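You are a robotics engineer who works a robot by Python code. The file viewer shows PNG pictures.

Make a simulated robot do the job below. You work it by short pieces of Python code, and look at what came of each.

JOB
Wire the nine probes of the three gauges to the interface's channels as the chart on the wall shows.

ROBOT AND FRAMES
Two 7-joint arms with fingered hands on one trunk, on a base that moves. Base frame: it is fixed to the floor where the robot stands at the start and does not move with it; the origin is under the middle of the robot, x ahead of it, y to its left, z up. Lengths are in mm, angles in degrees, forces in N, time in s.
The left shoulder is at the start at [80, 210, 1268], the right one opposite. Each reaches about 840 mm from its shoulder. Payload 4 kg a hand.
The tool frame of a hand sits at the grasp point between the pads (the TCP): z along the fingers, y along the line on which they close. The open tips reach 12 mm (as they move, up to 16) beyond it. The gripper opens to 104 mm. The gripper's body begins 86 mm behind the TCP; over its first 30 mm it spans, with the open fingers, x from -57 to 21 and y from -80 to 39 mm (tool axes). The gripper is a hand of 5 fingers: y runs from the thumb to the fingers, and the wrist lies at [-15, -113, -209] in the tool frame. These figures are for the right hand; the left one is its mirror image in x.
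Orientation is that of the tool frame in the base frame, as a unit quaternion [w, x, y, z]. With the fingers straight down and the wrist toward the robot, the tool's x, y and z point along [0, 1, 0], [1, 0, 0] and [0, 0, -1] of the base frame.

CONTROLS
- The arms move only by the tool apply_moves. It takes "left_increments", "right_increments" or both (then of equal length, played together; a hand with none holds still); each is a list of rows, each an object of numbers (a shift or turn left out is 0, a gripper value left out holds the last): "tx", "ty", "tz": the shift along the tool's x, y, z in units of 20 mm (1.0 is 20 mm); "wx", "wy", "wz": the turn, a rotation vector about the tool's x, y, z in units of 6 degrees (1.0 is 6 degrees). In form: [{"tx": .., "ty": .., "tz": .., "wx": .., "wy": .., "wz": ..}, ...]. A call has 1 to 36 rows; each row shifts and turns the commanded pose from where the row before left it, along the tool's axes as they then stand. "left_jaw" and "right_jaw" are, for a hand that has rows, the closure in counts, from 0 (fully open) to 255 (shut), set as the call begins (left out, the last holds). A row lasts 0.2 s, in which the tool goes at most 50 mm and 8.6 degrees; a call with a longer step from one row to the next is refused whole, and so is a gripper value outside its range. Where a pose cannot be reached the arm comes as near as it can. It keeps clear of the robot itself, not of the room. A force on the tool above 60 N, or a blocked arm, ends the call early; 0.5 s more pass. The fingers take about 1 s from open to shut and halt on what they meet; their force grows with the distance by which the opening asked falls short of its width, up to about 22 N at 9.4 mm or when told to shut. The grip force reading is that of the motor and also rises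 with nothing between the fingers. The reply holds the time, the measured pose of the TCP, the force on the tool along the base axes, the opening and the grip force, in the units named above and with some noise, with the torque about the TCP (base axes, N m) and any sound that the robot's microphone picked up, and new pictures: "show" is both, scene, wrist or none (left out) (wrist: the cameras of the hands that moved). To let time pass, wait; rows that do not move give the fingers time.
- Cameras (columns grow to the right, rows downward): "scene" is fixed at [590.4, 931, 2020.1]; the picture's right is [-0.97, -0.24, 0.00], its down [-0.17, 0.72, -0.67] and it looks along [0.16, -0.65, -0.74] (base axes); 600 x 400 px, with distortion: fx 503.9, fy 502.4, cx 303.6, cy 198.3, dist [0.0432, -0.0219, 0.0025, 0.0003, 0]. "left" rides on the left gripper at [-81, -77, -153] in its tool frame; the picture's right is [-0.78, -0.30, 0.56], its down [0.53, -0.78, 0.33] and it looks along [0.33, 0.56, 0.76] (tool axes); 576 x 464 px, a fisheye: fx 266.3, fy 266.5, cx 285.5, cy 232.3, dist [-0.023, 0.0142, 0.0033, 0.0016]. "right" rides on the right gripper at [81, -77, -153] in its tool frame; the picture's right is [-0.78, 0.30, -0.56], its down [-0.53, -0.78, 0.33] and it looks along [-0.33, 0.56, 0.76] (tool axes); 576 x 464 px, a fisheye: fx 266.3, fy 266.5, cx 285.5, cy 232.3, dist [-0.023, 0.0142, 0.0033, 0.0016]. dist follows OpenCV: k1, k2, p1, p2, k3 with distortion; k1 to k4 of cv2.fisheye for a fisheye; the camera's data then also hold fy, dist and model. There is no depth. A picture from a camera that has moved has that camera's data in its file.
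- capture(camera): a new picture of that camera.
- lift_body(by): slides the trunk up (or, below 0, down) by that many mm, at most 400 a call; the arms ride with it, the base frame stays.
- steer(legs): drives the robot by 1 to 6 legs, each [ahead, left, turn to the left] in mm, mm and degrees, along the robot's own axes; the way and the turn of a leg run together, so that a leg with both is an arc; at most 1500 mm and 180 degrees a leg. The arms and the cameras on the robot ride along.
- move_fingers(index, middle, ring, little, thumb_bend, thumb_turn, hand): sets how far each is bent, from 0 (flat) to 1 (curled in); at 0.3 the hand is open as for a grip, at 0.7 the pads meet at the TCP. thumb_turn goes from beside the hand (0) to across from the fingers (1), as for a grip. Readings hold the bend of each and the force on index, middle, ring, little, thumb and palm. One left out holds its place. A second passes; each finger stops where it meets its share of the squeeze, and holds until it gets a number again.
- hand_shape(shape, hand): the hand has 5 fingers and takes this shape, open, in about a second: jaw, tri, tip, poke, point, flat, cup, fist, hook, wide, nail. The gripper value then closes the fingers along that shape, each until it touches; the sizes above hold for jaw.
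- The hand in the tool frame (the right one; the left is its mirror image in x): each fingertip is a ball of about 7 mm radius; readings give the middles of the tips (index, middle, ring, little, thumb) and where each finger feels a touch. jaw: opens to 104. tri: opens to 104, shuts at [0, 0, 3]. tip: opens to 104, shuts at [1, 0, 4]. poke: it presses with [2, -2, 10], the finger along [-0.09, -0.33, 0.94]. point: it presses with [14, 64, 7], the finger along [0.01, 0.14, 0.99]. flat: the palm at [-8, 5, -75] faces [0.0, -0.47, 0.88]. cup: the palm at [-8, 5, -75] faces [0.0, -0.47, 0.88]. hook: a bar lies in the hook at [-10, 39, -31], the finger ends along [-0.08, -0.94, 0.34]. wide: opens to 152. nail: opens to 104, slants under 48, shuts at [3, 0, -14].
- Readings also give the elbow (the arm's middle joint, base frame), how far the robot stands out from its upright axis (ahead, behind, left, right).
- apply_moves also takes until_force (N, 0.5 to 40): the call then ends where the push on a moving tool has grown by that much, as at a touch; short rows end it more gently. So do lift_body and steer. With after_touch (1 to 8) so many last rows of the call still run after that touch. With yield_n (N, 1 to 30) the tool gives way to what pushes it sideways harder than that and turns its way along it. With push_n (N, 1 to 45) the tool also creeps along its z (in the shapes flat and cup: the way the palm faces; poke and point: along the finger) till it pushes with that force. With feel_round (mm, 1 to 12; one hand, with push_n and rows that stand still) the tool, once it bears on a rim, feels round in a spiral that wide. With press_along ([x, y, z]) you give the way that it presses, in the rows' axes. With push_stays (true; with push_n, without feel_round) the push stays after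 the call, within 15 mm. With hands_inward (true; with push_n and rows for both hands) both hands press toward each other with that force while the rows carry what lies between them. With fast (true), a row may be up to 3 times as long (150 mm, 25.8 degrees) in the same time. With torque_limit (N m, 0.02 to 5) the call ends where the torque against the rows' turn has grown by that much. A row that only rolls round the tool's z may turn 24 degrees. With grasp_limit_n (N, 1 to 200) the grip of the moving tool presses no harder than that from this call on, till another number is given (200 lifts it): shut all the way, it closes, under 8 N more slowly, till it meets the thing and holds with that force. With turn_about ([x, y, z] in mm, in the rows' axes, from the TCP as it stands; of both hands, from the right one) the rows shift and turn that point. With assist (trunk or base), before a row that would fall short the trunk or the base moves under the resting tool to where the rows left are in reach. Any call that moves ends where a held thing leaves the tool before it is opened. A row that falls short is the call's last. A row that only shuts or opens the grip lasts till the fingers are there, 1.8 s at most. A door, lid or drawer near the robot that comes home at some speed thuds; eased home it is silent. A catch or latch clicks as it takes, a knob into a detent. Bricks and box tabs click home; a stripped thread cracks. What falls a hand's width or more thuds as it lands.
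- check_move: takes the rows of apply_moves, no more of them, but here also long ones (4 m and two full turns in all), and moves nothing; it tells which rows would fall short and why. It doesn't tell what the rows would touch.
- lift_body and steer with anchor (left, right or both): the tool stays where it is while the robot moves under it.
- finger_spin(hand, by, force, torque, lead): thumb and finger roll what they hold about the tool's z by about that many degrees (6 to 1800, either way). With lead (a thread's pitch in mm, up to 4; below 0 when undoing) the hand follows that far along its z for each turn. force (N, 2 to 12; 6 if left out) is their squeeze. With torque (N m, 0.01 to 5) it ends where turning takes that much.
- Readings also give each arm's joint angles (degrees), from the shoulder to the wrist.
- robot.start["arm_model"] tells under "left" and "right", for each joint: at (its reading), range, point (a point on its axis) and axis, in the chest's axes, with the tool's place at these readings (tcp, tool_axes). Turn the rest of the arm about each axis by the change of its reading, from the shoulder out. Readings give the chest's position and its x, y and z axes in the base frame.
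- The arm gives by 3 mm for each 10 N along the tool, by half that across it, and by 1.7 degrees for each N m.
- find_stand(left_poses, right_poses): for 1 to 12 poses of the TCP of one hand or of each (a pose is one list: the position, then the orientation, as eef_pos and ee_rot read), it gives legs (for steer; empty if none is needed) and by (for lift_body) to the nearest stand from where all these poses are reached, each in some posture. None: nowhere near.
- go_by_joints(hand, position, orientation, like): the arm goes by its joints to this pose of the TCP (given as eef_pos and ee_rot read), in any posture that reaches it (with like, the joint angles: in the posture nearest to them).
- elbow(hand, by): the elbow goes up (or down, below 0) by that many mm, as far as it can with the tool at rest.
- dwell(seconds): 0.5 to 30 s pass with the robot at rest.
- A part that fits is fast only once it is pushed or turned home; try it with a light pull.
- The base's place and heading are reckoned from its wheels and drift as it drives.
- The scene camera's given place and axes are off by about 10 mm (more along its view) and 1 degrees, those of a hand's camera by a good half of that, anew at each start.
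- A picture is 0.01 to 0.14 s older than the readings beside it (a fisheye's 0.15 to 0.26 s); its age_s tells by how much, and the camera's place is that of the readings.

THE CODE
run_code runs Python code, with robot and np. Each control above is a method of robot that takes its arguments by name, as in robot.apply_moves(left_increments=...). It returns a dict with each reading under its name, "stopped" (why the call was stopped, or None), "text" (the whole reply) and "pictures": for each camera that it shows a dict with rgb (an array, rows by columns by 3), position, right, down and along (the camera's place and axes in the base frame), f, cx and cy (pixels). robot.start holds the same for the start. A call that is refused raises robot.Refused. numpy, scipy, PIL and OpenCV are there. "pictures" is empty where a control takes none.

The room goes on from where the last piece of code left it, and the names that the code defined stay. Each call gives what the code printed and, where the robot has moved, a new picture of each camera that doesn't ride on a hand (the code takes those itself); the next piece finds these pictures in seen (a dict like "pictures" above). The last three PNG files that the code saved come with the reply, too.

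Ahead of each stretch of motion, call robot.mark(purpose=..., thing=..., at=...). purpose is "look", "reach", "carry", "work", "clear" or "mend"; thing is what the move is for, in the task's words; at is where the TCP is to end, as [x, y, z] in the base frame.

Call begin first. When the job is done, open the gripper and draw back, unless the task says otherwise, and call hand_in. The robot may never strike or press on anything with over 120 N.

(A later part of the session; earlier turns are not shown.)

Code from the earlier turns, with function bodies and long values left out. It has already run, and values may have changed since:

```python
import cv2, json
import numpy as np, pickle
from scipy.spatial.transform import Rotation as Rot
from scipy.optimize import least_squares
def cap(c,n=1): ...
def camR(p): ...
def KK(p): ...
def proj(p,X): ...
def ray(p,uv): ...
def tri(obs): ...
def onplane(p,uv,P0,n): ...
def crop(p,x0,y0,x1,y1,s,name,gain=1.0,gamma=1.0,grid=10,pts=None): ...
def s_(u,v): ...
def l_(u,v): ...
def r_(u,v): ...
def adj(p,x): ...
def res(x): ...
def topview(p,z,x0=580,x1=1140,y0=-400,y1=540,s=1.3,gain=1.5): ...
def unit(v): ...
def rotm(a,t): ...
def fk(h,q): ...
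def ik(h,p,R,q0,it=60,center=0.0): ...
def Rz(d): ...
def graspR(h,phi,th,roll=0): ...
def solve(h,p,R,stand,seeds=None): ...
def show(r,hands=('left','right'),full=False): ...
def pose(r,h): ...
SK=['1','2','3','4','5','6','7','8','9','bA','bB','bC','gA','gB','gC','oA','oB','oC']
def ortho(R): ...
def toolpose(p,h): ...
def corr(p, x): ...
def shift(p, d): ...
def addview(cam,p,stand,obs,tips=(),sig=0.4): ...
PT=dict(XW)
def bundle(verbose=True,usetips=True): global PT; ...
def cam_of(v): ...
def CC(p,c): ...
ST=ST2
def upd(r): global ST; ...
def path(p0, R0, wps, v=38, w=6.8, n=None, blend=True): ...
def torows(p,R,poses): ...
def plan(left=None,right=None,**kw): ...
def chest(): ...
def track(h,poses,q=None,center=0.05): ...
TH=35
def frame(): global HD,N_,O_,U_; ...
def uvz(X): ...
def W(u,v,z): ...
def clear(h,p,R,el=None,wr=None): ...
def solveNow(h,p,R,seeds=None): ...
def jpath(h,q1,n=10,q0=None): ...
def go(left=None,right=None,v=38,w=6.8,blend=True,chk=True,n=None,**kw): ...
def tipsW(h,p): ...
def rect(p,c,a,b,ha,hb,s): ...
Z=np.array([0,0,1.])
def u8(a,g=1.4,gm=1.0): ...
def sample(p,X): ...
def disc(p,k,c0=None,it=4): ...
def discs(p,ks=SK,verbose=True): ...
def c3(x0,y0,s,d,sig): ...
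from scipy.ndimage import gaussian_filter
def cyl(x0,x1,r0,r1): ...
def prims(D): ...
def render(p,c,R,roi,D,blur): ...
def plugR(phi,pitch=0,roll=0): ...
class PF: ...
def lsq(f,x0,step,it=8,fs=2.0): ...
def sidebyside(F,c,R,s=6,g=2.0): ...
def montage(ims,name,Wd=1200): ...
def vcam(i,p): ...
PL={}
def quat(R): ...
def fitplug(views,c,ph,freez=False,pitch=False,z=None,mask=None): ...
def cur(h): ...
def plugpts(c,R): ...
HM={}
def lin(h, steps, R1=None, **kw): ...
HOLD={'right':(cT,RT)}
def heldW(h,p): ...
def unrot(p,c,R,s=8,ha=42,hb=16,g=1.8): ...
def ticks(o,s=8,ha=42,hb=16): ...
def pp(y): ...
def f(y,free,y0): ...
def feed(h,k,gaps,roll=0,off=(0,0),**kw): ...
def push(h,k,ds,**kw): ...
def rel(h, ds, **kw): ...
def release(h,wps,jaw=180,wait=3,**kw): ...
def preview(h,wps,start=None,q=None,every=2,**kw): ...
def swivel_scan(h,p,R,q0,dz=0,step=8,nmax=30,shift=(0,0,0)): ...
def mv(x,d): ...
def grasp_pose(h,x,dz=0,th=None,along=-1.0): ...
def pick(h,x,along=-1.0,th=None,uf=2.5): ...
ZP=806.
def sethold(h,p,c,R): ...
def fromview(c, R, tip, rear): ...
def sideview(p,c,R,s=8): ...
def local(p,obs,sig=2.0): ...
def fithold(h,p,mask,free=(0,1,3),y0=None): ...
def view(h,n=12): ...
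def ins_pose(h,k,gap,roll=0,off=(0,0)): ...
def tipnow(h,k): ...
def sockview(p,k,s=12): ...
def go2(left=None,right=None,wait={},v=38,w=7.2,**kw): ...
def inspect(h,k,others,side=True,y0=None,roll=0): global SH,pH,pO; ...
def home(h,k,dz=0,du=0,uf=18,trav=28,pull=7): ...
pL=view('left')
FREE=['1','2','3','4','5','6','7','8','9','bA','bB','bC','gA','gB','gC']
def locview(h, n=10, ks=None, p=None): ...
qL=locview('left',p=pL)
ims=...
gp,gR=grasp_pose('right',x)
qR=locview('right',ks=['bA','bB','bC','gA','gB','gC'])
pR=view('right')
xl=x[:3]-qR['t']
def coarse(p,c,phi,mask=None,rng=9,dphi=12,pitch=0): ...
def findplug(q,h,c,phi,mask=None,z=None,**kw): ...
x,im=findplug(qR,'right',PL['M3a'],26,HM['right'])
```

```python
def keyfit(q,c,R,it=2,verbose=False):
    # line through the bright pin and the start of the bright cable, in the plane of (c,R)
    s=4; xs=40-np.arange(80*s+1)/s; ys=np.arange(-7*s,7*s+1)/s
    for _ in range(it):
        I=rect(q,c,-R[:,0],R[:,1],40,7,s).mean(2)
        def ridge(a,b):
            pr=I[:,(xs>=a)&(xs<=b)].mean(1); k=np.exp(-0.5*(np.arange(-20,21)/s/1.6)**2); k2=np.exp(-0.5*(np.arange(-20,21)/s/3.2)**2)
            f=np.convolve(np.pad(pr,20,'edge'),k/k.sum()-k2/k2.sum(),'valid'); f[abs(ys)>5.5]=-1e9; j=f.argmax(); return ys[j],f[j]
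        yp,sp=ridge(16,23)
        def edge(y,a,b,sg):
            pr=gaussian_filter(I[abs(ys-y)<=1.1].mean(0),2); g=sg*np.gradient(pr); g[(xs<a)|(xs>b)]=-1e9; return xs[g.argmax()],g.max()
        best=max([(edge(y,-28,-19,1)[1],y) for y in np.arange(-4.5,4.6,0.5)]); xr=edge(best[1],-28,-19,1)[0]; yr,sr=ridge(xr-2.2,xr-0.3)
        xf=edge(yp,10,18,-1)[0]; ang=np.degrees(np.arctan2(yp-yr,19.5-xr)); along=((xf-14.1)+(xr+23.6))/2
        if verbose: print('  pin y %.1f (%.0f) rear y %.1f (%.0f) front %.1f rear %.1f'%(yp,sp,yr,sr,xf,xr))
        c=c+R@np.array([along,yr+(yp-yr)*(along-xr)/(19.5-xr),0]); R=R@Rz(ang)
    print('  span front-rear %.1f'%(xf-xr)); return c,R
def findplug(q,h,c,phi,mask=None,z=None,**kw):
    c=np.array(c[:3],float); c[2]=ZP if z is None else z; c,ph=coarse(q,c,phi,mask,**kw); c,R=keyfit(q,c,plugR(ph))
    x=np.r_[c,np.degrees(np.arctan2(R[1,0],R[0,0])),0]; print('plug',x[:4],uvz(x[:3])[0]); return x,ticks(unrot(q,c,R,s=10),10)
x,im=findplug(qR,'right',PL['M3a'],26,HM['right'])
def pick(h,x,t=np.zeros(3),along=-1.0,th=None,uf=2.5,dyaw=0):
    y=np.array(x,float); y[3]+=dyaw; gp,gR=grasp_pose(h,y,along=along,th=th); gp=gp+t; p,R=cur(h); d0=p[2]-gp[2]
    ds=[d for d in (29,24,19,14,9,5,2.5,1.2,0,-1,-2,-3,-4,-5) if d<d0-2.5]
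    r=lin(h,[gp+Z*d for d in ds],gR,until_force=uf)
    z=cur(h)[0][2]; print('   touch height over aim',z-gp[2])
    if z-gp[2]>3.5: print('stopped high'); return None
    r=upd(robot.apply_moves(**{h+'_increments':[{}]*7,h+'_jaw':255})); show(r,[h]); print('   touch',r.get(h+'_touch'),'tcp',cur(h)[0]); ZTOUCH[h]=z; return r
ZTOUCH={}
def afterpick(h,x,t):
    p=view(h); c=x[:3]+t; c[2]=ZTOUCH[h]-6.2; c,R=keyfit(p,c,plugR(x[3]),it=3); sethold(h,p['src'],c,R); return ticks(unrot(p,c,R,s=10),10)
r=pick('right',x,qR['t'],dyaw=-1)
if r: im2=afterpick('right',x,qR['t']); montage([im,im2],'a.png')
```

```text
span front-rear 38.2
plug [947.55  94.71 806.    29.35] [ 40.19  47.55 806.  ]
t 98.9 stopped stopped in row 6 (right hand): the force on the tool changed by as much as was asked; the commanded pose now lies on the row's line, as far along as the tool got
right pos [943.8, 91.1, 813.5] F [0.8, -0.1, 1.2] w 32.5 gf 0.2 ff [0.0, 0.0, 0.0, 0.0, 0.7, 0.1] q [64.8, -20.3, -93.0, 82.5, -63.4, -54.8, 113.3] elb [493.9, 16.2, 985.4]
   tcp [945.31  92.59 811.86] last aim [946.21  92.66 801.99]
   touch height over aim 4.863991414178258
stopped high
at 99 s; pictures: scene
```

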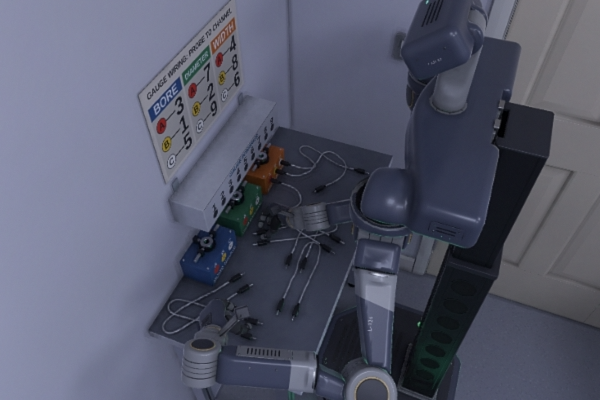

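```python
print(ST.get('right_touch'))
p=view('right'); ob=discs(p,['bA','bB','bC','gA','gB','gC']); t=local(p,ob)
def pnp(p,ob):
    ks=list(ob); X=np.array([PT[k] for k in ks]); O=np.array([ob[k] for k in ks])
    s=least_squares(lambda e:np.r_[((proj(corr(p,e),X)-O[:,:2])/0.1).ravel(),e[:3]/np.radians(0.4),e[3:]/2.],np.zeros(6)); q=corr(p,s.x)
    print('pnp rot',np.degrees(camR(p)@s.x[:3])@np.array([N_,U_,Z]).T,'pos',(q['position']-p['position'])@np.array([N_,U_,Z]).T,'res',np.abs(s.fun[:-6]).mean()*0.1); return q
q=pnp(p,ob)
c,R=keyfit(p,x[:3],plugR(x[3]),it=3,verbose=True); print(c,np.degrees(np.arctan2(R[1,0],R[0,0])))
montage([ticks(unrot(p,c,R,s=10),10),crop(p,60,100,380,400,2.6,None,gain=1.6,grid=20,pts=proj(p,[PT[k] for k in SK]))],'a.png')
```

```text
[None, None, None, None, [-5.5, -25.2, 11.0]]
bA [ 0.74 -0.   -1.09] R 12.8 res 0.08 n 48 True
bB [ 0.89 -0.   -1.3 ] R 12.9 res 0.05 n 48 True
bC [ 0.98  0.   -1.25] R 13.0 res 0.04 n 48 True
gA [ 0.7 -0.  -1.2] R 12.9 res 0.04 n 48 True
gB [ 0.64  0.   -1.3 ] R 12.9 res 0.05 n 48 True
gC [ 0.76  0.   -1.24] R 12.9 res 0.07 n 48 True
local shift n,u,z [-0.1   0.79 -1.1 ] res [-0.01  0.16 -0.05 -0.04  0.14 -0.11 -0.06  0.07 -0.08 -0.03  0.08 -0.05]
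pnp rot [ 0.01 -0.07  0.02] pos [-0.05 -0.87  0.98] res 0.07152123324456502
  pin y 1.5 (9) rear y 1.2 (9) front 14.8 rear -23.8
  pin y 0.0 (9) rear y 0.0 (9) front 14.5 rear -24.0
  pin y 0.0 (9) rear y 0.0 (9) front 14.5 rear -24.0
  span front-rear 38.5
[947.09  96.04 806.  ] 29.677834201147007
at 99 s; pictures: a.png
```

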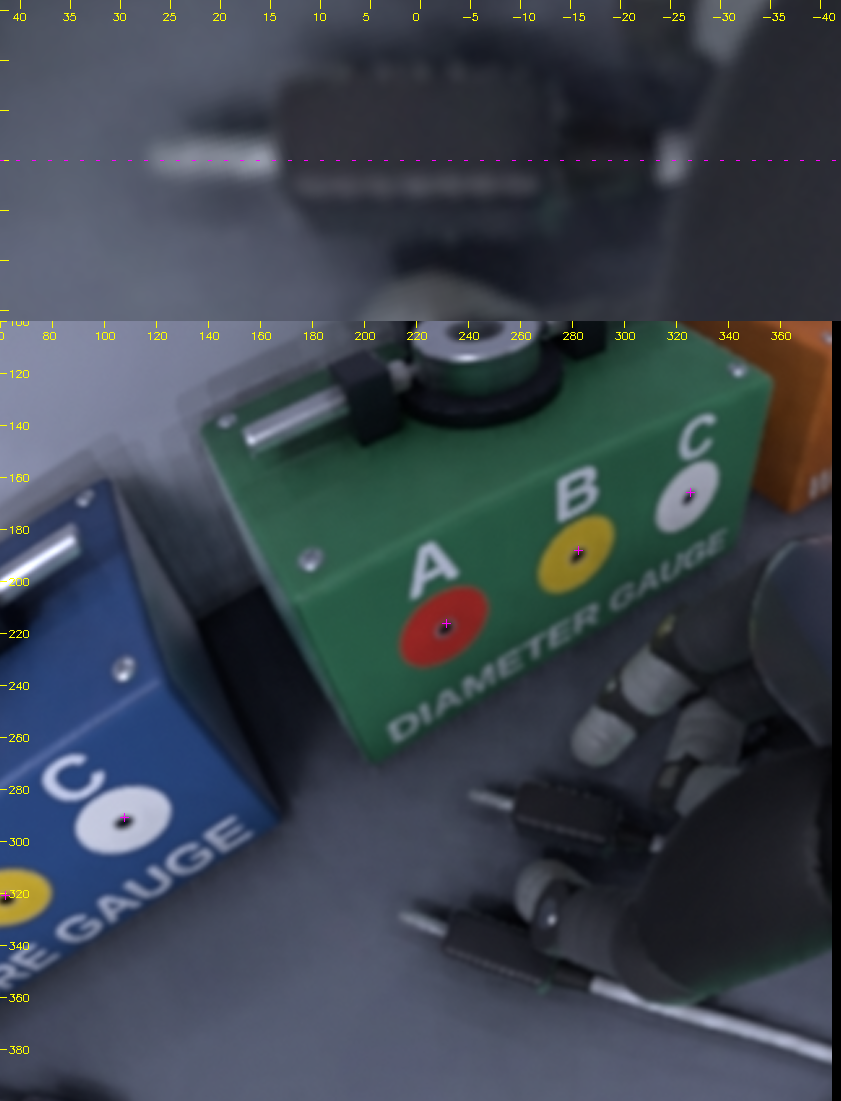

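```python
h='right'; ZTOUCH[h]=cur(h)[0][2]
r=upd(robot.apply_moves(**{h+'_increments':[{}]*7,h+'_jaw':255})); show(r,[h]); print('   touch',r.get(h+'_touch'),'tcp',cur(h)[0])
x=np.r_[c,29.7,0]; im2=afterpick('right',x,np.zeros(3)); montage([im2],'a.png')
_go2=go2
def go2(left=None,right=None,wait={},v=38,w=7.2,settle=2,**kw):
    Wp={h:x for h,x in (('left',left),('right',right)) if x}; S_={h:cur(h) for h in Wp}
    Ps={h:path(*S_[h],Wp[h],v=v,w=w) for h in Wp}; rows={h:[{}]*wait.get(h,0)+torows(*S_[h],Ps[h]) for h in Wp}
    N=max(len(x) for x in rows.values())+settle; inc={h+'_increments':rows[h]+[{}]*(N-len(rows[h])) for h in Wp}
    t=robot.check_move(**inc)['text']
    if not t.startswith('every row is in reach'): print(t); raise RuntimeError('not in reach')
    r=upd(robot.apply_moves(**inc,**kw)); show(r,list(Wp)); t=r['text']; print('   ',t[t.find('chest axes'):].split('\n')[1:],'rows',N)
    for h in Wp:
        p,R=cur(h); print('   err',h,p-Ps[h][-1][0],np.degrees(Rot.from_matrix(R@Ps[h][-1][1].T).as_rotvec()))
    return r
SH=np.zeros(3); tp,tR=cur('right'); ip,iR=ins_pose('right','gC',14)
wps=[(tp+Z*25-N_*3,tR),(W(-10,62,858),graspR('right',10,TH)),(ip,iR)]; preview('right',wps,v=25,every=3)
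```

```text
t 100.8 stopped None
right pos [943.8, 90.0, 813.6] F [0.3, -0.2, 0.6] w 8.1 gf 9.9 ff [8.2, 0.0, 0.1, 0.1, 8.3, 0.0] q [64.8, -20.3, -92.9, 82.6, -63.3, -54.9, 113.1] elb [493.5, 12.6, 989.2]
   touch [[2.7, 3.9, 3.3], None, None, None, [0.8, -9.6, 3.3]] tcp [945.36  91.92 812.16]
  span front-rear 38.5
hold [-0.54 -1.58  7.56] [ 0.81 -0.14  0.57]
[ 37.  51. 825.] [ 66. -24. -91.  84. -65. -54. 110.] 0.0 [490.  32. 996.] (29, 'table', 5)
[ -2.  62. 857.] [ 66. -32. -87.  89. -75. -62. 116.] 0.0 [ 480.   69. 1016.] (59, 'gauges', 0)
[-35.  54. 855.] [ 80. -38. -92.  80. -87. -70. 130.] 0.0 [ 516.  109. 1036.] (54, 'iface', 15)
[-43.  45. 848.] [ 89. -42. -95.  73. -92. -74. 138.] 0.0 [ 545.  124. 1047.] (32, 'iface', 15)
every row is in reach
at 101 s; pictures: scene, a.png
```

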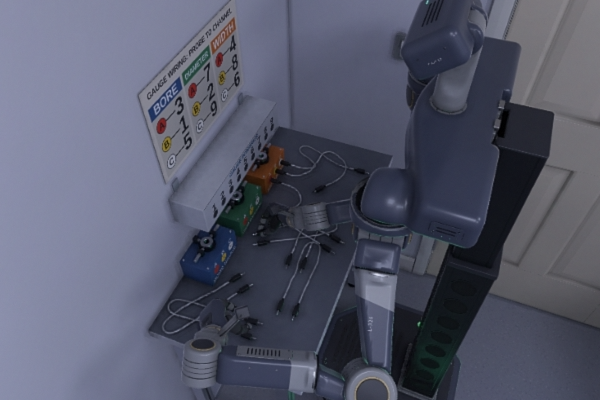

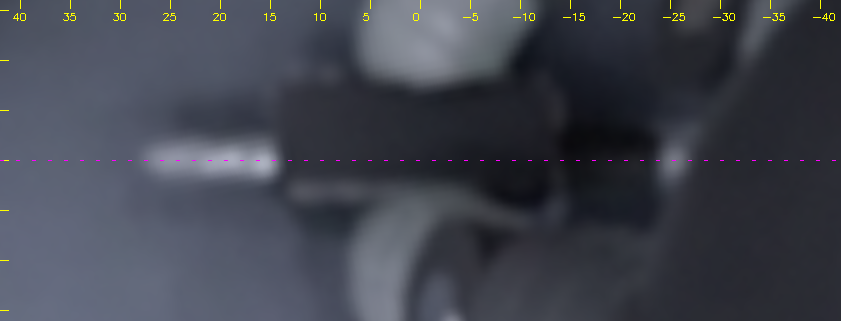

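```python
def inspect(h,k,others,side=True,key=True):
    global SH,pH,qO
    pH=view(h); o='left' if h=='right' else 'right'
    ob=discs(pH,others,verbose=False); print(list(ob),end=' '); SH=local(pH,ob) if len(ob)>=2 else np.zeros(3)
    c0,R0_=heldW(h,pH['src'])
    c,R=fithold(h,pH,HM[h+'C']); c2,R2=keyfit(pH,c,R); print('   key-vs-model',R.T@(c2-c),np.degrees(Rot.from_matrix(R.T@R2).as_rotvec()[2]).round(1))
    sethold(h,pH['src'],c,R); print('tip',tipnow(h,k))
    ims=[ticks(unrot(pH,c,R,s=10),10)]
    if side: qO=locview(o); ims.append(sideview(qO,c-SH,plugR(np.degrees(np.arctan2(R[1,0],R[0,0]))),10))
    montage(ims,'a.png')
ip,iR=ins_pose('right','gC',14,roll=15)
wps=[(tp+Z*25-N_*3,tR),(W(-10,62,858),graspR('right',10,TH,8)),(ip,iR)]
robot.mark(purpose='carry',thing='plug to diameter gauge probe C',at=ins_pose('right','gC',-13.7,15)[0].tolist())
r=go2(right=wps,v=25)
inspect('right','gC',['gA','gB','gC'])
crop(qO,260,80,480,240,5,'c.png',gain=1.4,gamma=0.8,grid=20)
```

```text
t 103.2 stopped None
right pos [939.0, 8.7, 847.7] F [0.1, 0.5, -0.7] w 9.3 gf 9.7 ff [8.3, 0.1, 0.0, 0.0, 8.2, 0.1] q [84.9, -37.1, -93.1, 86.2, -70.2, -72.2, 128.4] elb [531.2, 106.0, 1029.8]
    [] rows 11
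   err right [ 0.14 -1.1   0.23] [-0.05 -0.1   0.19]
['gA', 'gB', 'gC'] local shift n,u,z [ 1.03  0.1  -1.55] res [-0.   -0.03 -0.1   0.12  0.11 -0.08]
hold change [-0.59 -0.19  0.   -2.67  0.    0.  ]
  span front-rear 38.2
   key-vs-model [ 0.37  0.33 -0.  ] -1.0
hold [-1.   -1.31  7.24] [ 0.82 -0.1   0.57]
tip [-2.48 15.37  1.46]
left ['1', '2', '3', '4', '5', '6', '7', '8', 'bA', 'bB', 'bC', 'gA', 'gB', 'gC'] local shift n,u,z [1.11 0.27 0.41] res [-0.14  0.13 -0.07  0.05 -0.06  0.05 -0.04  0.02 -0.01 -0.01 -0.07 -0.04  0.   -0.04 -0.06 -0.18  0.04  0.05  0.07 -0.01  0.2   0.01  0.14 -0.05
  0.02  0.07  0.24 -0.22]
at 103 s; pictures: scene, a.png, c.png
```

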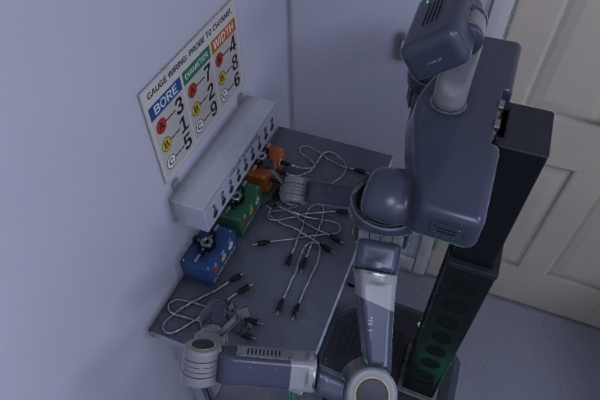

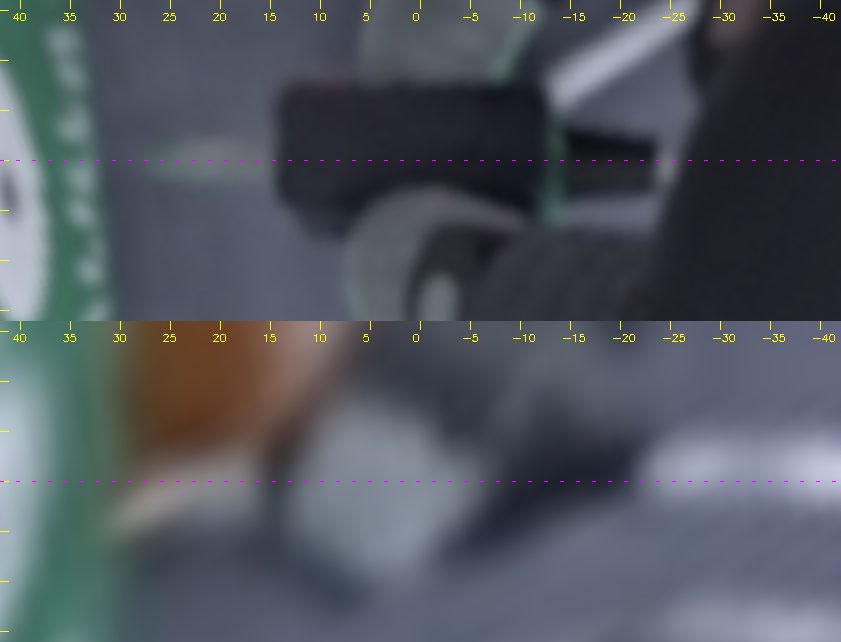

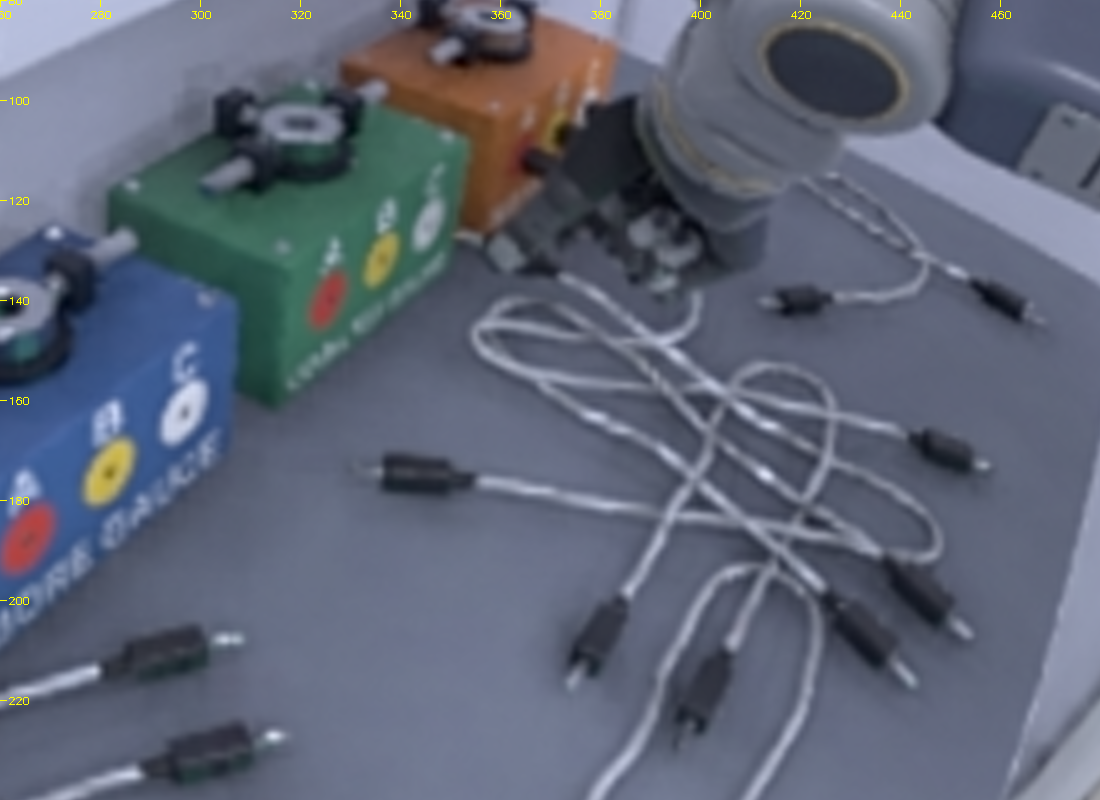

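```python
def tweak(h,pitch=0,dz=0):
    tp,tR=cur(h); c=tp+tR@HOLD[h][0]; R=tR@HOLD[h][1]; ax=unit(np.cross(R[:,0],Z)); R=rotm(ax,np.radians(pitch))@R; HOLD[h]=(tR.T@(c+Z*dz-tp),tR.T@R); print('axis',R[:,0])
tweak('right',-3,0)
print(clear('right',*ins_pose('right','gC',-20,15)))
robot.mark(purpose='work',thing='push the plug into diameter gauge probe C',at=ins_pose('right','gC',-13.7,15)[0].tolist())
r=feed('right','gC',[11,7,4,1.5,0,-1.5,-3,-4.5],roll=15,until_force=3)
p=view('right',8); montage([sockview(p,'gC',10)],'a.png')
```

```text
axis [ 0.98 -0.16 -0.06]
(11, 'iface', 15)
t 105.6 stopped stopped in row 8 (right hand): the force on the tool changed by as much as was asked; the commanded pose now lies on the row's line, as far along as the tool got
right pos [956.9, 8.7, 846.1] F [-1.6, 0.2, -0.4] w 8.6 gf 16.8 ff [15.2, 0.1, 0.0, 0.1, 15.4, 0.0] q [85.8, -35.3, -93.8, 84.8, -69.2, -67.3, 129.1] elb [533.5, 94.8, 1023.9]
   tcp [957.13   8.18 846.85] last aim [959.3    7.96 846.22]
   tip (u,gap,z) [ 0.01 -2.3   0.62] F n,u,z [-1.61  0.   -0.4 ] []
at 106 s; pictures: scene, a.png
```

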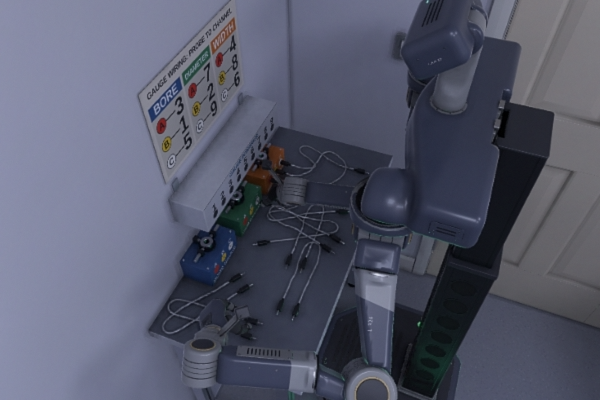

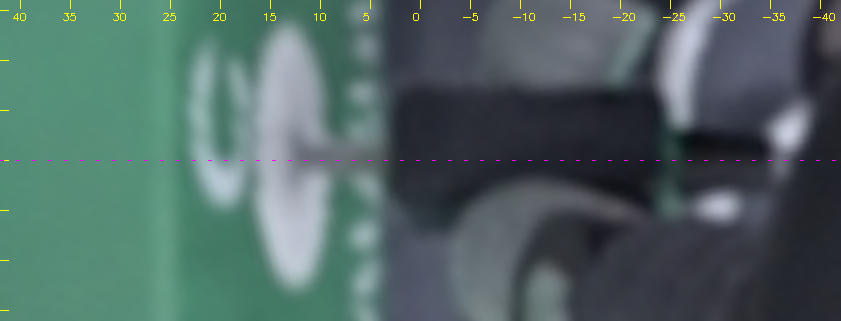

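```python
def seat(h,k,**kw):
    r=home(h,k,**kw); snap='snap' in r['text']; Fn=np.array(r.get(h+'_mean force',r[h+'_force']))@N_
    if snap and Fn<2:
        d=min(9,0.55*(3.5-Fn)); r=rel(h,[(-d/2,0,0),(-d/2,0,0),(0,0,0),(0,0,0)])
    p=view(h,8); print('SNAP' if snap else 'NO SNAP'); return snap,sockview(p,k,10)
ok,im=seat('right','gC',trav=26,pull=8); montage([im],'a.png')
```

```text
t 109.5 stopped None
right pos [968.4, 6.7, 846.3] F [4.3, -0.1, -0.5] w 8.8 gf 22.1 ff [18.5, 0.0, 0.0, 0.1, 18.8, 0.0] q [88.6, -36.2, -95.0, 83.0, -70.4, -66.1, 129.3] elb [543.0, 97.8, 1026.5]
   F n,u,z [ 4.28  0.42 -0.5 ] tcp [-42.74  15.5  845.98] ['heard: snap']
   tip [  1.76 -14.36  -0.  ] [5.74, -0.64, -0.26]
SNAP
at 110 s; pictures: scene, a.png
```

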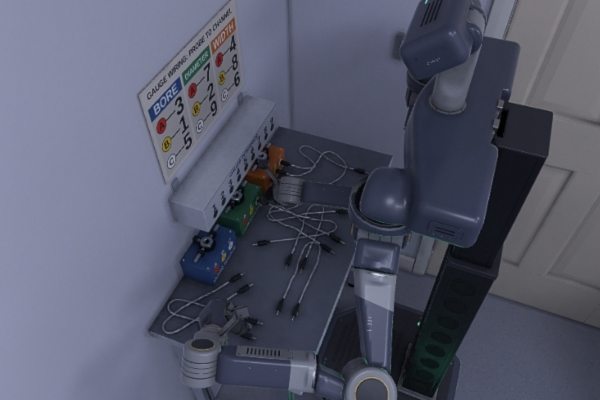

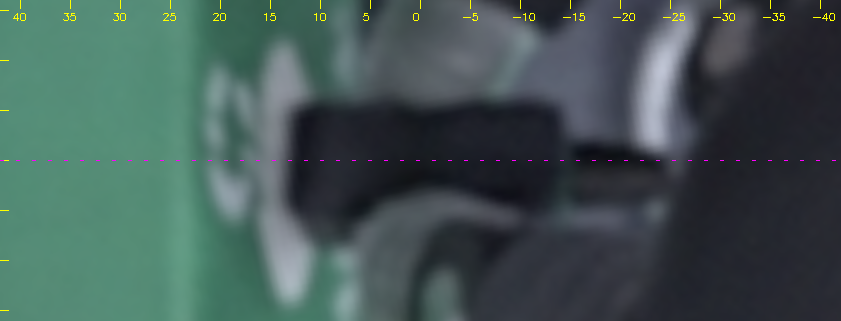

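```python
FREE.remove('gC')
x=PL['M2a'].copy(); x[3]=85; gp,gR=grasp_pose('right',x); tp,tR=cur('right')
wps=[(tp-N_*10+Z*28,tR),(W(40,130,890),graspR('right',50,TH)),(gp+Z*45,gR),(gp+Z*22,gR)]
preview('right',wps,every=3)
robot.mark(purpose='reach',thing='first plug of the lead for diameter probe A',at=gp.tolist())
r=go2(right=wps,wait={'right':3},right_jaw=190)
qR=locview('right'); qL=locview('left')
x,im=findplug(qR,'right',x,85,HM['right'])
def top(q,u0=-440,u1=440,v0=-100,v1=340,s=1.35,z=804,g=1.5):
    o=u8(rect(q,W((u0+u1)/2,(v0+v1)/2,z),-U_,-N_,int((u1-u0)/2),int((v1-v0)/2),s),g,0.85).copy()
    for u in range(int(np.ceil(u0/50)*50),u1,50): X=int((u1-u)*s); cv2.line(o,(X,0),(X,7),(255,255,0),1); cv2.putText(o,str(u),(X-12,19),0,0.4,(255,255,0),1)
    for v in range(int(np.ceil(v0/50)*50),v1,50): Y=int((v-v0)*s); cv2.line(o,(0,Y),(7,Y),(255,255,0),1); cv2.putText(o,str(v),(9,Y+4),0,0.4,(255,255,0),1)
    return o
montage([im,crop(qR,120,200,420,440,3,None,gain=1.6,gamma=0.85,grid=20)],'a.png')
```

```text
[-43.  21. 865.] [ 88. -39. -94.  86. -72. -67. 127.] 0.0 [ 542.  113. 1037.] (24, 'iface', 15)
[-33.  55. 882.] [ 69. -34. -84.  98. -65. -63. 113.] 0.0 [ 487.   83. 1023.] (59, 'gauges', 0)
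[ -6.  90. 888.] [ 46. -29. -71. 106. -57. -59. 101.] 0.0 [ 441.   33. 1011.] (87, 'gauges', 0)
[ 26. 120. 890.] [ 28. -28. -59. 110. -49. -52.  87.] 0.0 [ 415.   -4. 1010.] (92, 'table', 5)
[ 62. 143. 887.] [ 15. -24. -49. 112. -32. -48.  68.] 0.0 [ 415.  -39. 1003.] (91, 'table', 5)
[ 98. 160. 865.] [  3. -18. -37. 108.  -7. -44.  45.] 0.0 [437. -69. 991.] (69, 'table', 5)
[100. 161. 833.] [ -0. -17. -32. 102.   1. -39.  36.] 0.0 [442. -74. 989.] (37, 'table', 5)
every row is in reach
t 115.8 stopped None
right pos [837.6, 166.7, 834.2] F [-0.4, -0.6, 0.3] w 25.5 gf 0.1 ff [0.0, 0.0, 0.1, 0.0, 0.0, 0.0] q [-0.5, -18.0, -31.2, 102.9, 1.7, -38.9, 35.1] elb [432.3, -72.0, 991.4]
    [] rows 22
   err right [-4.15 -2.36 -0.02] [ 0.15 -0.12 -0.02]
right ['bA', 'bB', 'bC', 'gA', 'gB'] local shift n,u,z [ 0.92 -2.37 -1.37] res [-0.23  0.04  0.   -0.04  0.22 -0.01 -0.02  0.06 -0.03 -0.06]
left ['1', '2', '3', '4', '5', '6', '7', '8', '9', 'bA', 'bB', 'bC', 'gA', 'gB'] local shift n,u,z [1.34 0.35 0.2 ] res [-0.14  0.11 -0.06  0.03 -0.05  0.03 -0.02  0.    0.01 -0.03 -0.05 -0.04  0.02 -0.03  0.04 -0.04  0.01 -0.01  0.02  0.02  0.06 -0.04  0.17 -0.01
  0.13 -0.04  0.03  0.02]
  span front-rear 38.2
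plug [840.41 172.05 806.    86.33] [103.92 163.31 806.  ]
at 116 s; pictures: scene, a.png
```

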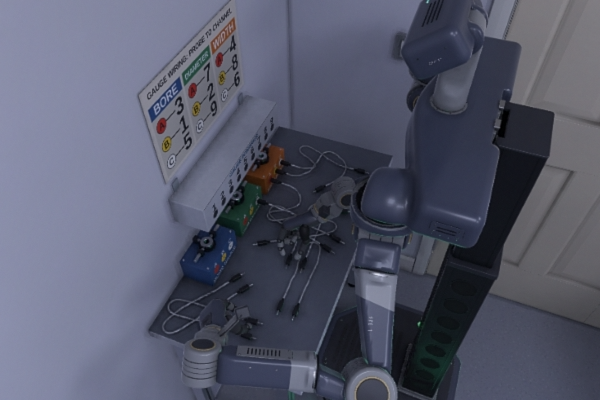

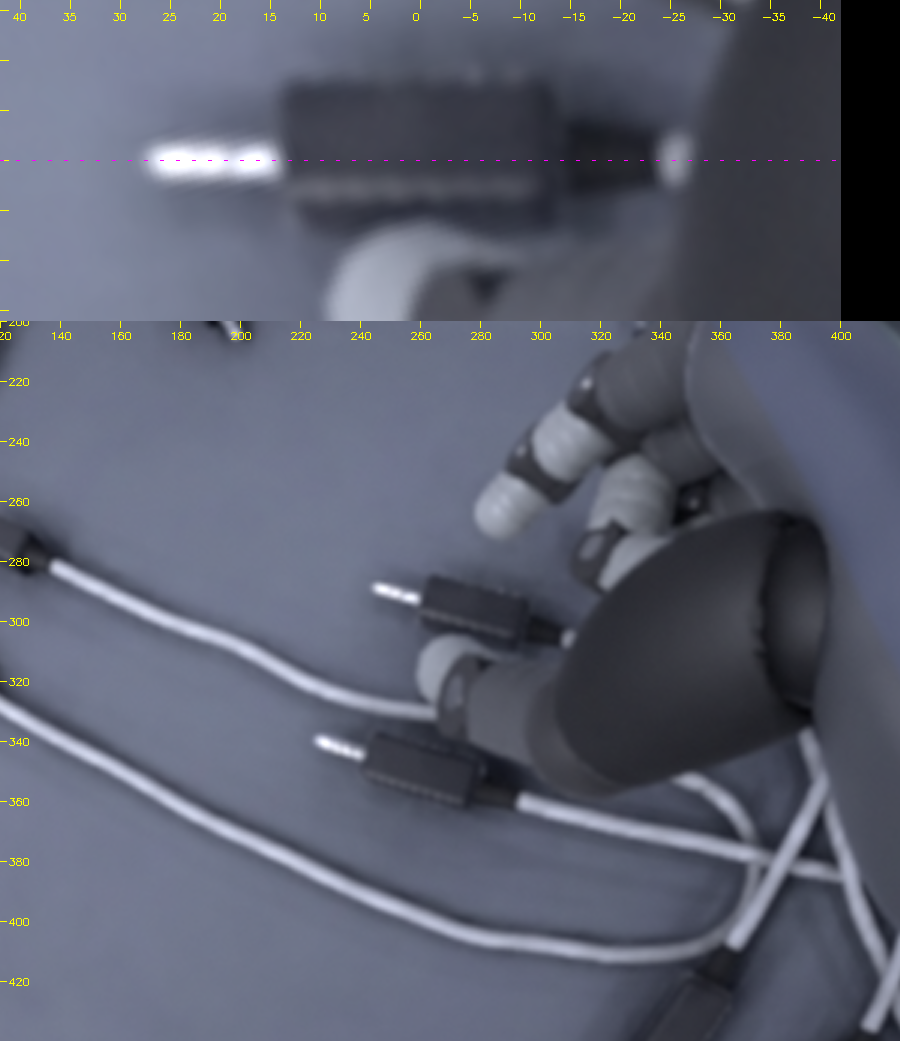

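```python
t=qR['t']*[1,1,0]
r=pick('right',x,t,dyaw=3)
if r:
    im2=afterpick('right',x,t); montage([im2],'a.png')
    SH=np.zeros(3); tp,tR=cur('right'); ip,iR=ins_pose('right','gA',14,roll=18)
    wps=[(tp+Z*25,tR),(W(75,115,868),graspR('right',35,TH,8)),(ip-N_*12+Z*6,iR),(ip,iR)]; preview('right',wps,v=25,every=3)
```

```text
t 118.3 stopped stopped in row 10 (right hand): the force on the tool changed by as much as was asked; the commanded pose now lies on the row's line, as far along as the tool got
right pos [842.5, 167.8, 812.6] F [0.4, -0.1, 0.7] w 25.8 gf 0.0 ff [0.0, 0.0, 0.0, 0.1, 0.7, 0.0] q [-3.0, -15.4, -27.3, 98.0, 10.5, -37.2, 26.3] elb [449.1, -78.2, 987.0]
   tcp [841.9  167.09 811.86] last aim [841.49 166.05 806.44]
   touch height over aim 0.4180124297187149
t 120.3 stopped None
right pos [842.4, 167.7, 812.3] F [0.6, 0.1, -0.1] w 8.0 gf 9.8 ff [9.8, 0.0, 0.0, 0.0, 9.7, 0.1] q [-3.0, -15.5, -27.3, 97.9, 10.5, -37.1, 26.3] elb [446.5, -78.6, 986.2]
   touch [[0.6, 6.2, 4.2], None, None, None, [0.1, -6.9, 3.5]] tcp [841.78 167.03 811.55]
  span front-rear 37.2
hold [-0.35 -3.31  6.95] [0.81 0.12 0.57]
[ 99. 161. 824.] [ -3. -15. -28. 100.   9. -39.  28.] 0.0 [449. -78. 986.] (28, 'table', 5)
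[ 97. 156. 852.] [  4. -18. -39. 105. -14. -44.  57.] 0.0 [438. -69. 990.] (54, 'table', 5)
[ 88. 139. 864.] [ 14. -15. -56. 104. -36. -56.  88.] 0.0 [454. -59. 985.] (66, 'table', 5)
[ 75. 116. 868.] [ 19.   5. -80.  99. -34. -82. 122.] 0.0 [ 555. -104.  972.] (70, 'table', 4)
[ 54.  90. 864.] [ -1.  11. -61.  94. -30. -91. 141.] 0.0 [590. -99. 975.] (62, 'table', 4)
[ 37.  55. 851.] [-15.  17. -43.  85. -26. -95. 155.] 0.0 [618. -81. 980.] (48, 'table', 4)
[ 37.  44. 846.] [-17.  17. -39.  82. -27. -93. 154.] 0.0 [620. -76. 980.] (43, 'table', 4)
every row is in reach
at 120 s; pictures: scene, a.png
```

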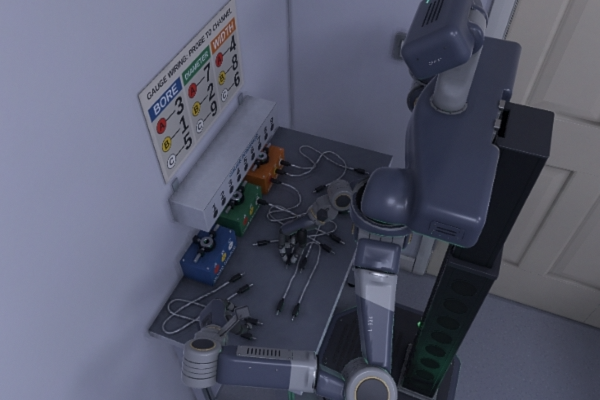

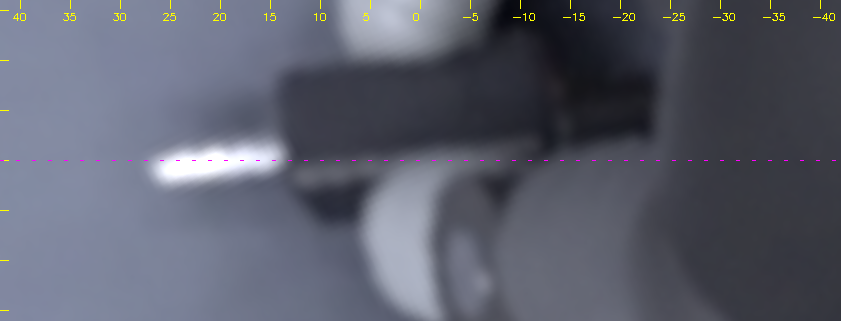

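```python
p=view('right',4); c,R=heldW('right',p['src']); c,R=fromview(c,R,(27,1),(-23,-5.5)); sethold('right',p['src'],c,R)
def afterpick(h):
    # start from the usual seat in the pinch, level, 6.2 mm under the TCP's height at the touch
    p=view(h); tp,tR=toolpose(p['src'],h); ax=tR@np.array([0.819*(1 if h=='right' else -1),0,0.574]); ph=np.degrees(np.arctan2(ax[1],ax[0]))
    c=tp+tR@np.array([0,-1,7.4]); c[2]=ZTOUCH[h]-6.0; c,ph=coarse(p,c,ph,HM[h+'C'],rng=4,dphi=10); sethold(h,p['src'],c,plugR(ph))
    return ticks(unrot(p,c,plugR(ph),s=10),10)
im=afterpick('right')
ip,iR=ins_pose('right','gA',14,roll=18)
wps=[(tp+Z*25,tR),(W(75,115,868),graspR('right',35,TH,8)),(ip-N_*12+Z*6,iR),(ip,iR)]
robot.mark(purpose='carry',thing='plug to diameter gauge probe A',at=ins_pose('right','gA',-13.7,18)[0].tolist())
r=go2(right=wps,v=25)
inspect('right','gA',['gA','gB','bC','bB'])
crop(qO,260,80,480,260,4,'c.png',gain=1.4,gamma=0.8,grid=20)
```

```text
hold [-0.38 -0.82  6.93] [ 0.82 -0.01  0.57]
hold [-0.92  0.6   6.29] [ 0.82 -0.07  0.57]
t 124.7 stopped None
right pos [949.8, 96.9, 849.3] F [0.2, 0.1, 0.0] w 7.3 gf 10.3 ff [9.5, 0.0, 0.0, 0.0, 9.3, 0.0] q [-18.3, 25.8, -44.0, 76.8, -17.0, -102.6, 165.0] elb [660.9, -70.3, 996.0]
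    [] rows 20
   err right [1.59 0.55 1.02] [0.1  0.3  0.37]
['gA', 'gB', 'bC', 'bB'] local shift n,u,z [ 1.76 -0.75 -0.33] res [ 0.04 -0.03 -0.07  0.03  0.08 -0.05 -0.04  0.08]
hold change [ 0.27  1.79  0.   -3.11  0.    0.  ]
  span front-rear 37.5
   key-vs-model [ 1.   -2.23 -0.  ] 6.1
hold [-0.81 -1.2   6.38] [ 0.82 -0.02  0.57]
tip [ 1.91 14.1   1.4 ]
left ['1', '2', '3', '4', '5', '6', '8', '9', 'bA', 'bB', 'bC', 'gA', 'gB'] local shift n,u,z [1.33 0.37 0.26] res [-0.13  0.09 -0.06  0.02 -0.04  0.01 -0.02 -0.01  0.03 -0.08 -0.05 -0.11  0.01  0.06  0.01 -0.04  0.04  0.01  0.06 -0.05  0.18 -0.01  0.14 -0.08
 -0.01  0.21]
at 129 s; pictures: scene, a.png, c.png
```

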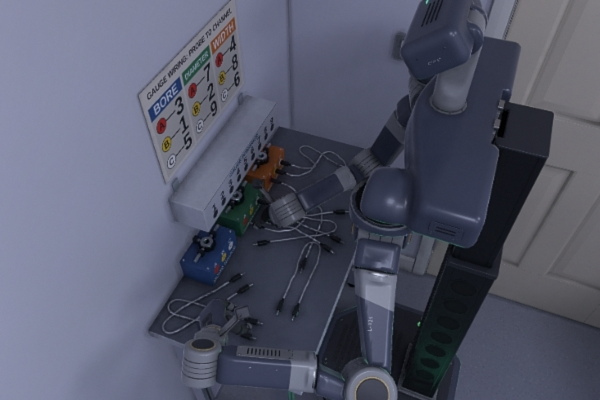

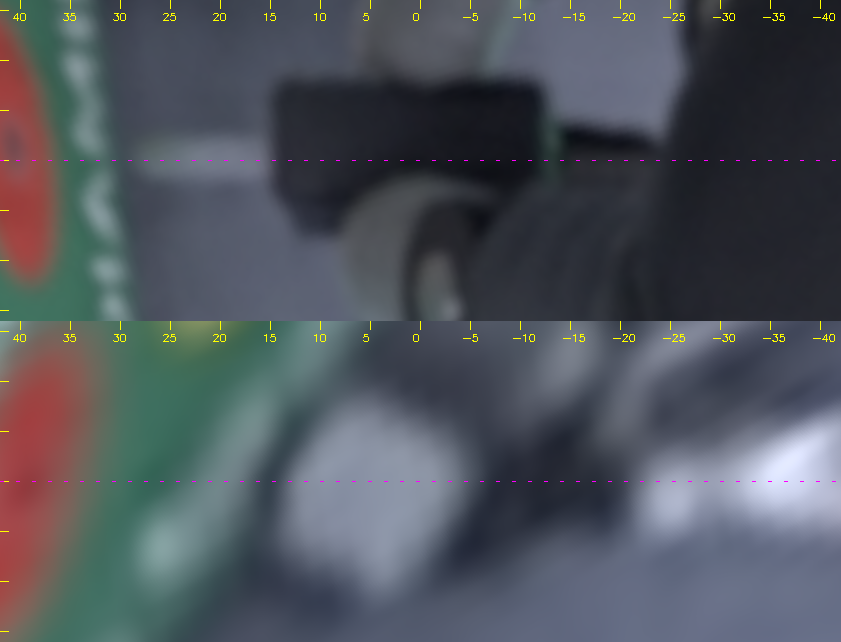

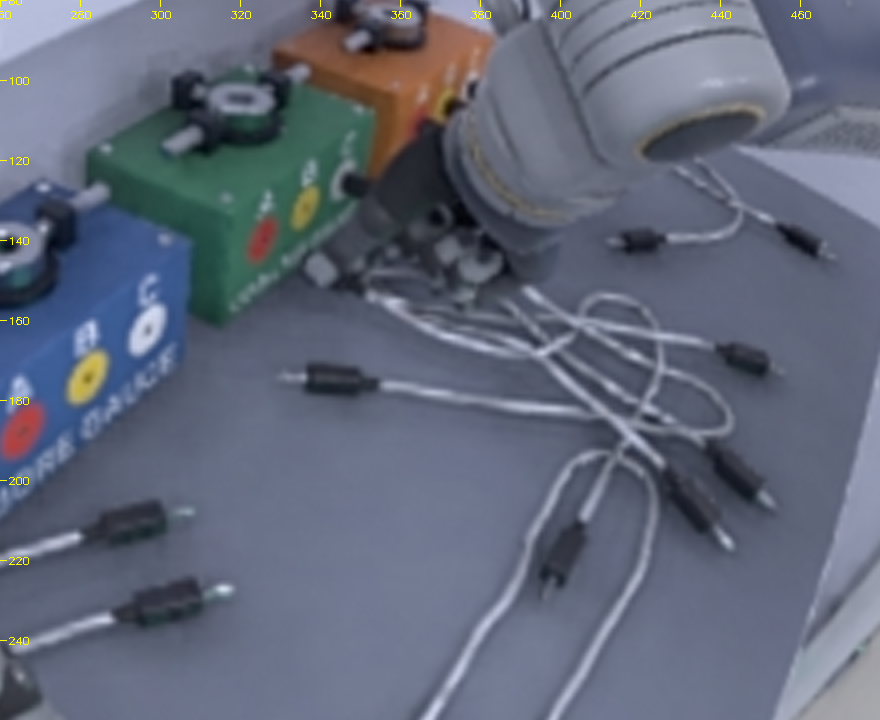

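```python
def insert(h,k,roll=0,**kw):
    robot.mark(purpose='work',thing='push the plug into socket '+NAME(k),at=ins_pose(h,k,-13.7,roll)[0].tolist())
    r=feed(h,k,[11,7,4,1.5,0,-1.5,-3,-4.5,-5.5],roll=roll,until_force=3); g=tipnow(h,k)[1]
    p=view(h,8); ims=[sockview(p,k,10)]
    if g<-2.0:
        ok,im=seat(h,k,trav=kw.pop('trav',26),pull=8,**kw); ims.append(im)
        if ok and k in FREE: FREE.remove(k)
    else: ok=False; print('NOT IN')
    montage(ims,'a.png'); return ok
def NAME(k): return ('channel '+k) if k.isdigit() else {'b':'bore','g':'diameter','o':'width'}[k[0]]+' gauge probe '+k[1]
tweak('right',1,-0.5)
ok=insert('right','gA',18)
```

```text
axis [ 0.99 -0.17 -0.  ]
t 131.3 stopped stopped in row 9 (right hand): the force on the tool changed by as much as was asked; the commanded pose now lies on the row's line, as far along as the tool got
right pos [969.5, 88.8, 848.0] F [0.8, -0.2, 0.3] w 6.9 gf 19.0 ff [17.5, 0.1, 0.0, 0.0, 17.8, 0.0] q [-16.4, 26.4, -44.0, 75.5, -17.4, -99.2, 161.4] elb [666.1, -72.5, 995.9]
   tcp [969.6   92.06 847.02] last aim [971.94  90.21 847.08]
   tip (u,gap,z) [ 1.57 -2.96  0.02] F n,u,z [ 0.82 -0.1   0.3 ] []
t 135.3 stopped None
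right pos [979.2, 90.5, 846.3] F [4.8, 0.7, 0.2] w 6.5 gf 21.7 ff [18.9, 0.0, 0.0, 0.0, 20.4, 0.0] q [-17.0, 27.6, -42.8, 73.7, -17.0, -98.5, 161.1] elb [670.0, -70.2, 998.7]
   F n,u,z [4.68 1.28 0.2 ] tcp [ 39.51  15.67 846.98] ['heard: snap']
   tip [  0.6  -12.65  -0.01] [5.3, 1.01, 0.27]
SNAP
at 135 s; pictures: scene, a.png
```

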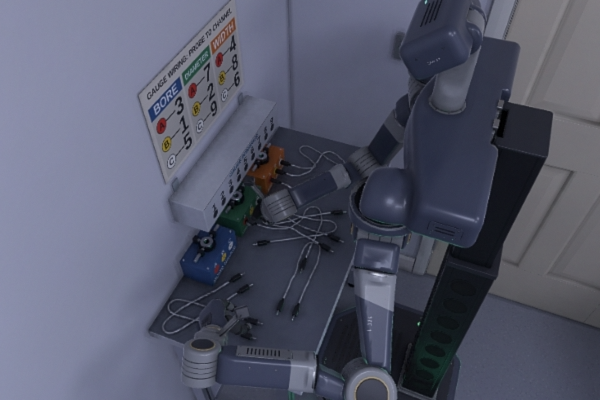

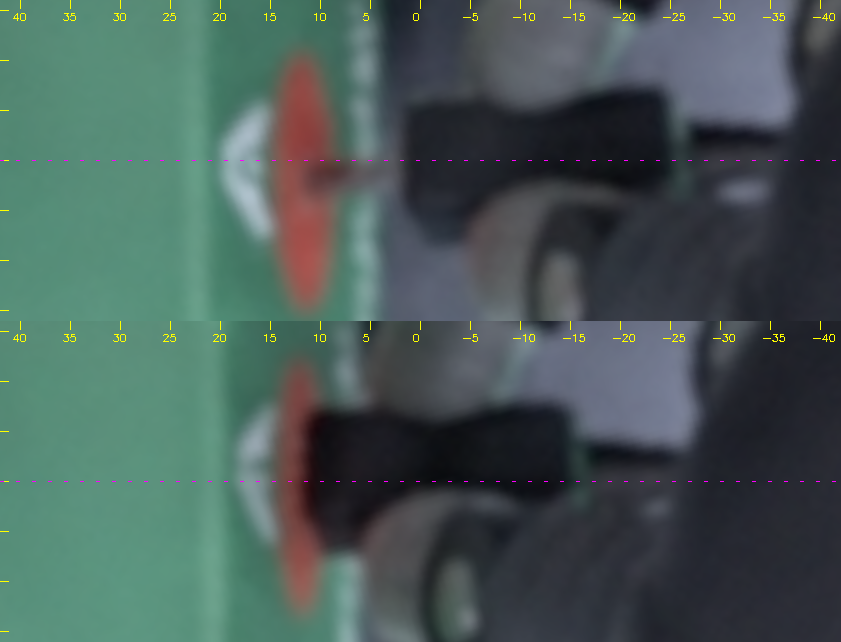

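```python
SH=np.zeros(3); HOLD['right']=(np.array([-0.7,-1,7.2]),ortho(np.array([[0.819,-0.03,0.574],[-0.03,-1,0],[0.574,0,-0.819]]).T)); print(np.linalg.det(HOLD['right'][1])); HOLD0={'right':HOLD['right']}
HOLD0['left']=(HOLD['right'][0]*[-1,1,1],np.diag([-1,1,1])@HOLD['right'][1]@np.diag([1,-1,1]))
for roll in (20,30):
    ip,iR=ins_pose('right','bC',-20,roll); print(roll)
    for mar,q_,el,wr in swivel_scan('right',ip,iR,ST['right_joint angles'],0,nmax=10,step=10)[::3]: print(round(mar),q_.round(),uvz(el)[0].round(),clear('right',ip-N_*15,iR,el,wr))
x=PL['M1a'].copy(); x[3]=85; gp,gR=grasp_pose('right',x); tp,tR=cur('right')
wps=[(tp-N_*10+Z*28,tR),(W(140,150,890),graspR('right',50,TH)),(gp+Z*45,gR),(gp+Z*22,gR)]
q=preview('right',wps,every=4); ip,iR=ins_pose('right','bC',14,28); print()
q=preview('right',[(gp+Z*20+U_*30,gR),(W(300,170,850),graspR('right',70,TH)),(W(200,110,875),graspR('right',25,TH,18)),(ip-N_*12+Z*6,iR),(ip,iR)],start=(gp,gR),q=q,every=3)
```

```text
1.0000000000000009
20
-27 [ -24.   69. -106.   53.   52.  -84.  199.] [ -85.  160. 1167.] (23, 'iface', 15)
-20 [-23.  59. -88.  53.  33. -91. 192.] [-101.  180. 1117.] (23, 'iface', 15)
-11 [-25.  50. -68.  53.  15. -94. 183.] [-102.  212. 1074.] (23, 'iface', 15)
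-3 [-31.  43. -47.  53.  -3. -95. 175.] [ -92.  249. 1043.] (23, 'iface', 15)
4 [-40.  39. -25.  53. -18. -94. 168.] [ -74.  286. 1026.] (23, 'iface', 15)
11 [-51.  37.  -2.  53. -33. -91. 161.] [ -52.  321. 1020.] (23, 'iface', 15)
16 [-63.  38.  21.  53. -47. -86. 156.] [ -25.  352. 1024.] (23, 'iface', 15)
30
-31 [ -15.   67. -105.   63.   47.  -78.  203.] [-126.  152. 1159.] (23, 'iface', 15)
-22 [-14.  56. -87.  63.  30. -85. 194.] [-141.  180. 1101.] (23, 'iface', 15)
-13 [-17.  46. -67.  63.  13. -89. 185.] [-137.  220. 1055.] (23, 'iface', 15)
-3 [-25.  38. -46.  63.  -3. -90. 175.] [-121.  262. 1025.] (23, 'iface', 15)
5 [-36.  33. -23.  63. -16. -89. 167.] [ -99.  300. 1009.] (23, 'iface', 15)
11 [-49.  32.  -0.  63. -27. -86. 161.] [ -74.  333. 1005.] (23, 'iface', 15)
18 [-63.  33.  23.  63. -39. -82. 154.] [ -45.  364. 1009.] (23, 'iface', 15)
[ 39.  21. 867.] [ -20.   27.  -38.   76.  -19. -101.  158.] 0.0 [669. -62. 997.] (17, 'iface', 15)
[ 62.  76. 886.] [-27.  14. -33.  92. -34. -96. 137.] 0.0 [601. -70. 975.] (76, 'gauges', 0)
[117. 133. 890.] [-33.   6. -35.  98. -41. -86. 121.] 0.0 [566. -81. 970.] (92, 'table', 5)
[199. 177. 883.] [-36.   7. -38.  95. -35. -71. 106.] 0.0 [570. -78. 971.] (87, 'table', 5)
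[243. 194. 833.] [-35.   8. -37.  85. -26. -51.  92.] 0.0 [572. -78. 971.] (37, 'table', 5)
every row is in reach

[259. 195. 822.] [-37.  11. -37.  80. -27. -50.  96.] 0.0 [586. -69. 973.] (26, 'table', 5)
[300. 170. 850.] [-51.  25. -35.  69. -30. -67. 117.] 0.0 [634. -10. 991.] (54, 'table', 5)
[275. 146. 864.] [-55.  27. -26.  70. -30. -77. 128.] 0.0 [633.   4. 995.] (65, 'table', 5)
[223. 123. 874.] [-56.  25. -17.  75. -30. -86. 135.] 0.0 [622.  -0. 990.] (72, 'table', 4)
[179.  98. 873.] [-57.  25.  -7.  76. -31. -91. 145.] 0.0 [616.   3. 989.] (70, 'table', 4)
[140.  70. 860.] [-60.  26.   4.  73. -32. -92. 157.] 0.0 [613.  11. 991.] (54, 'table', 4)
[134.  45. 847.] [-60.  29.  10.  67. -34. -89. 160.] 0.0 [620.  26. 998.] (41, 'table', 4)
at 135 s; pictures: scene
```

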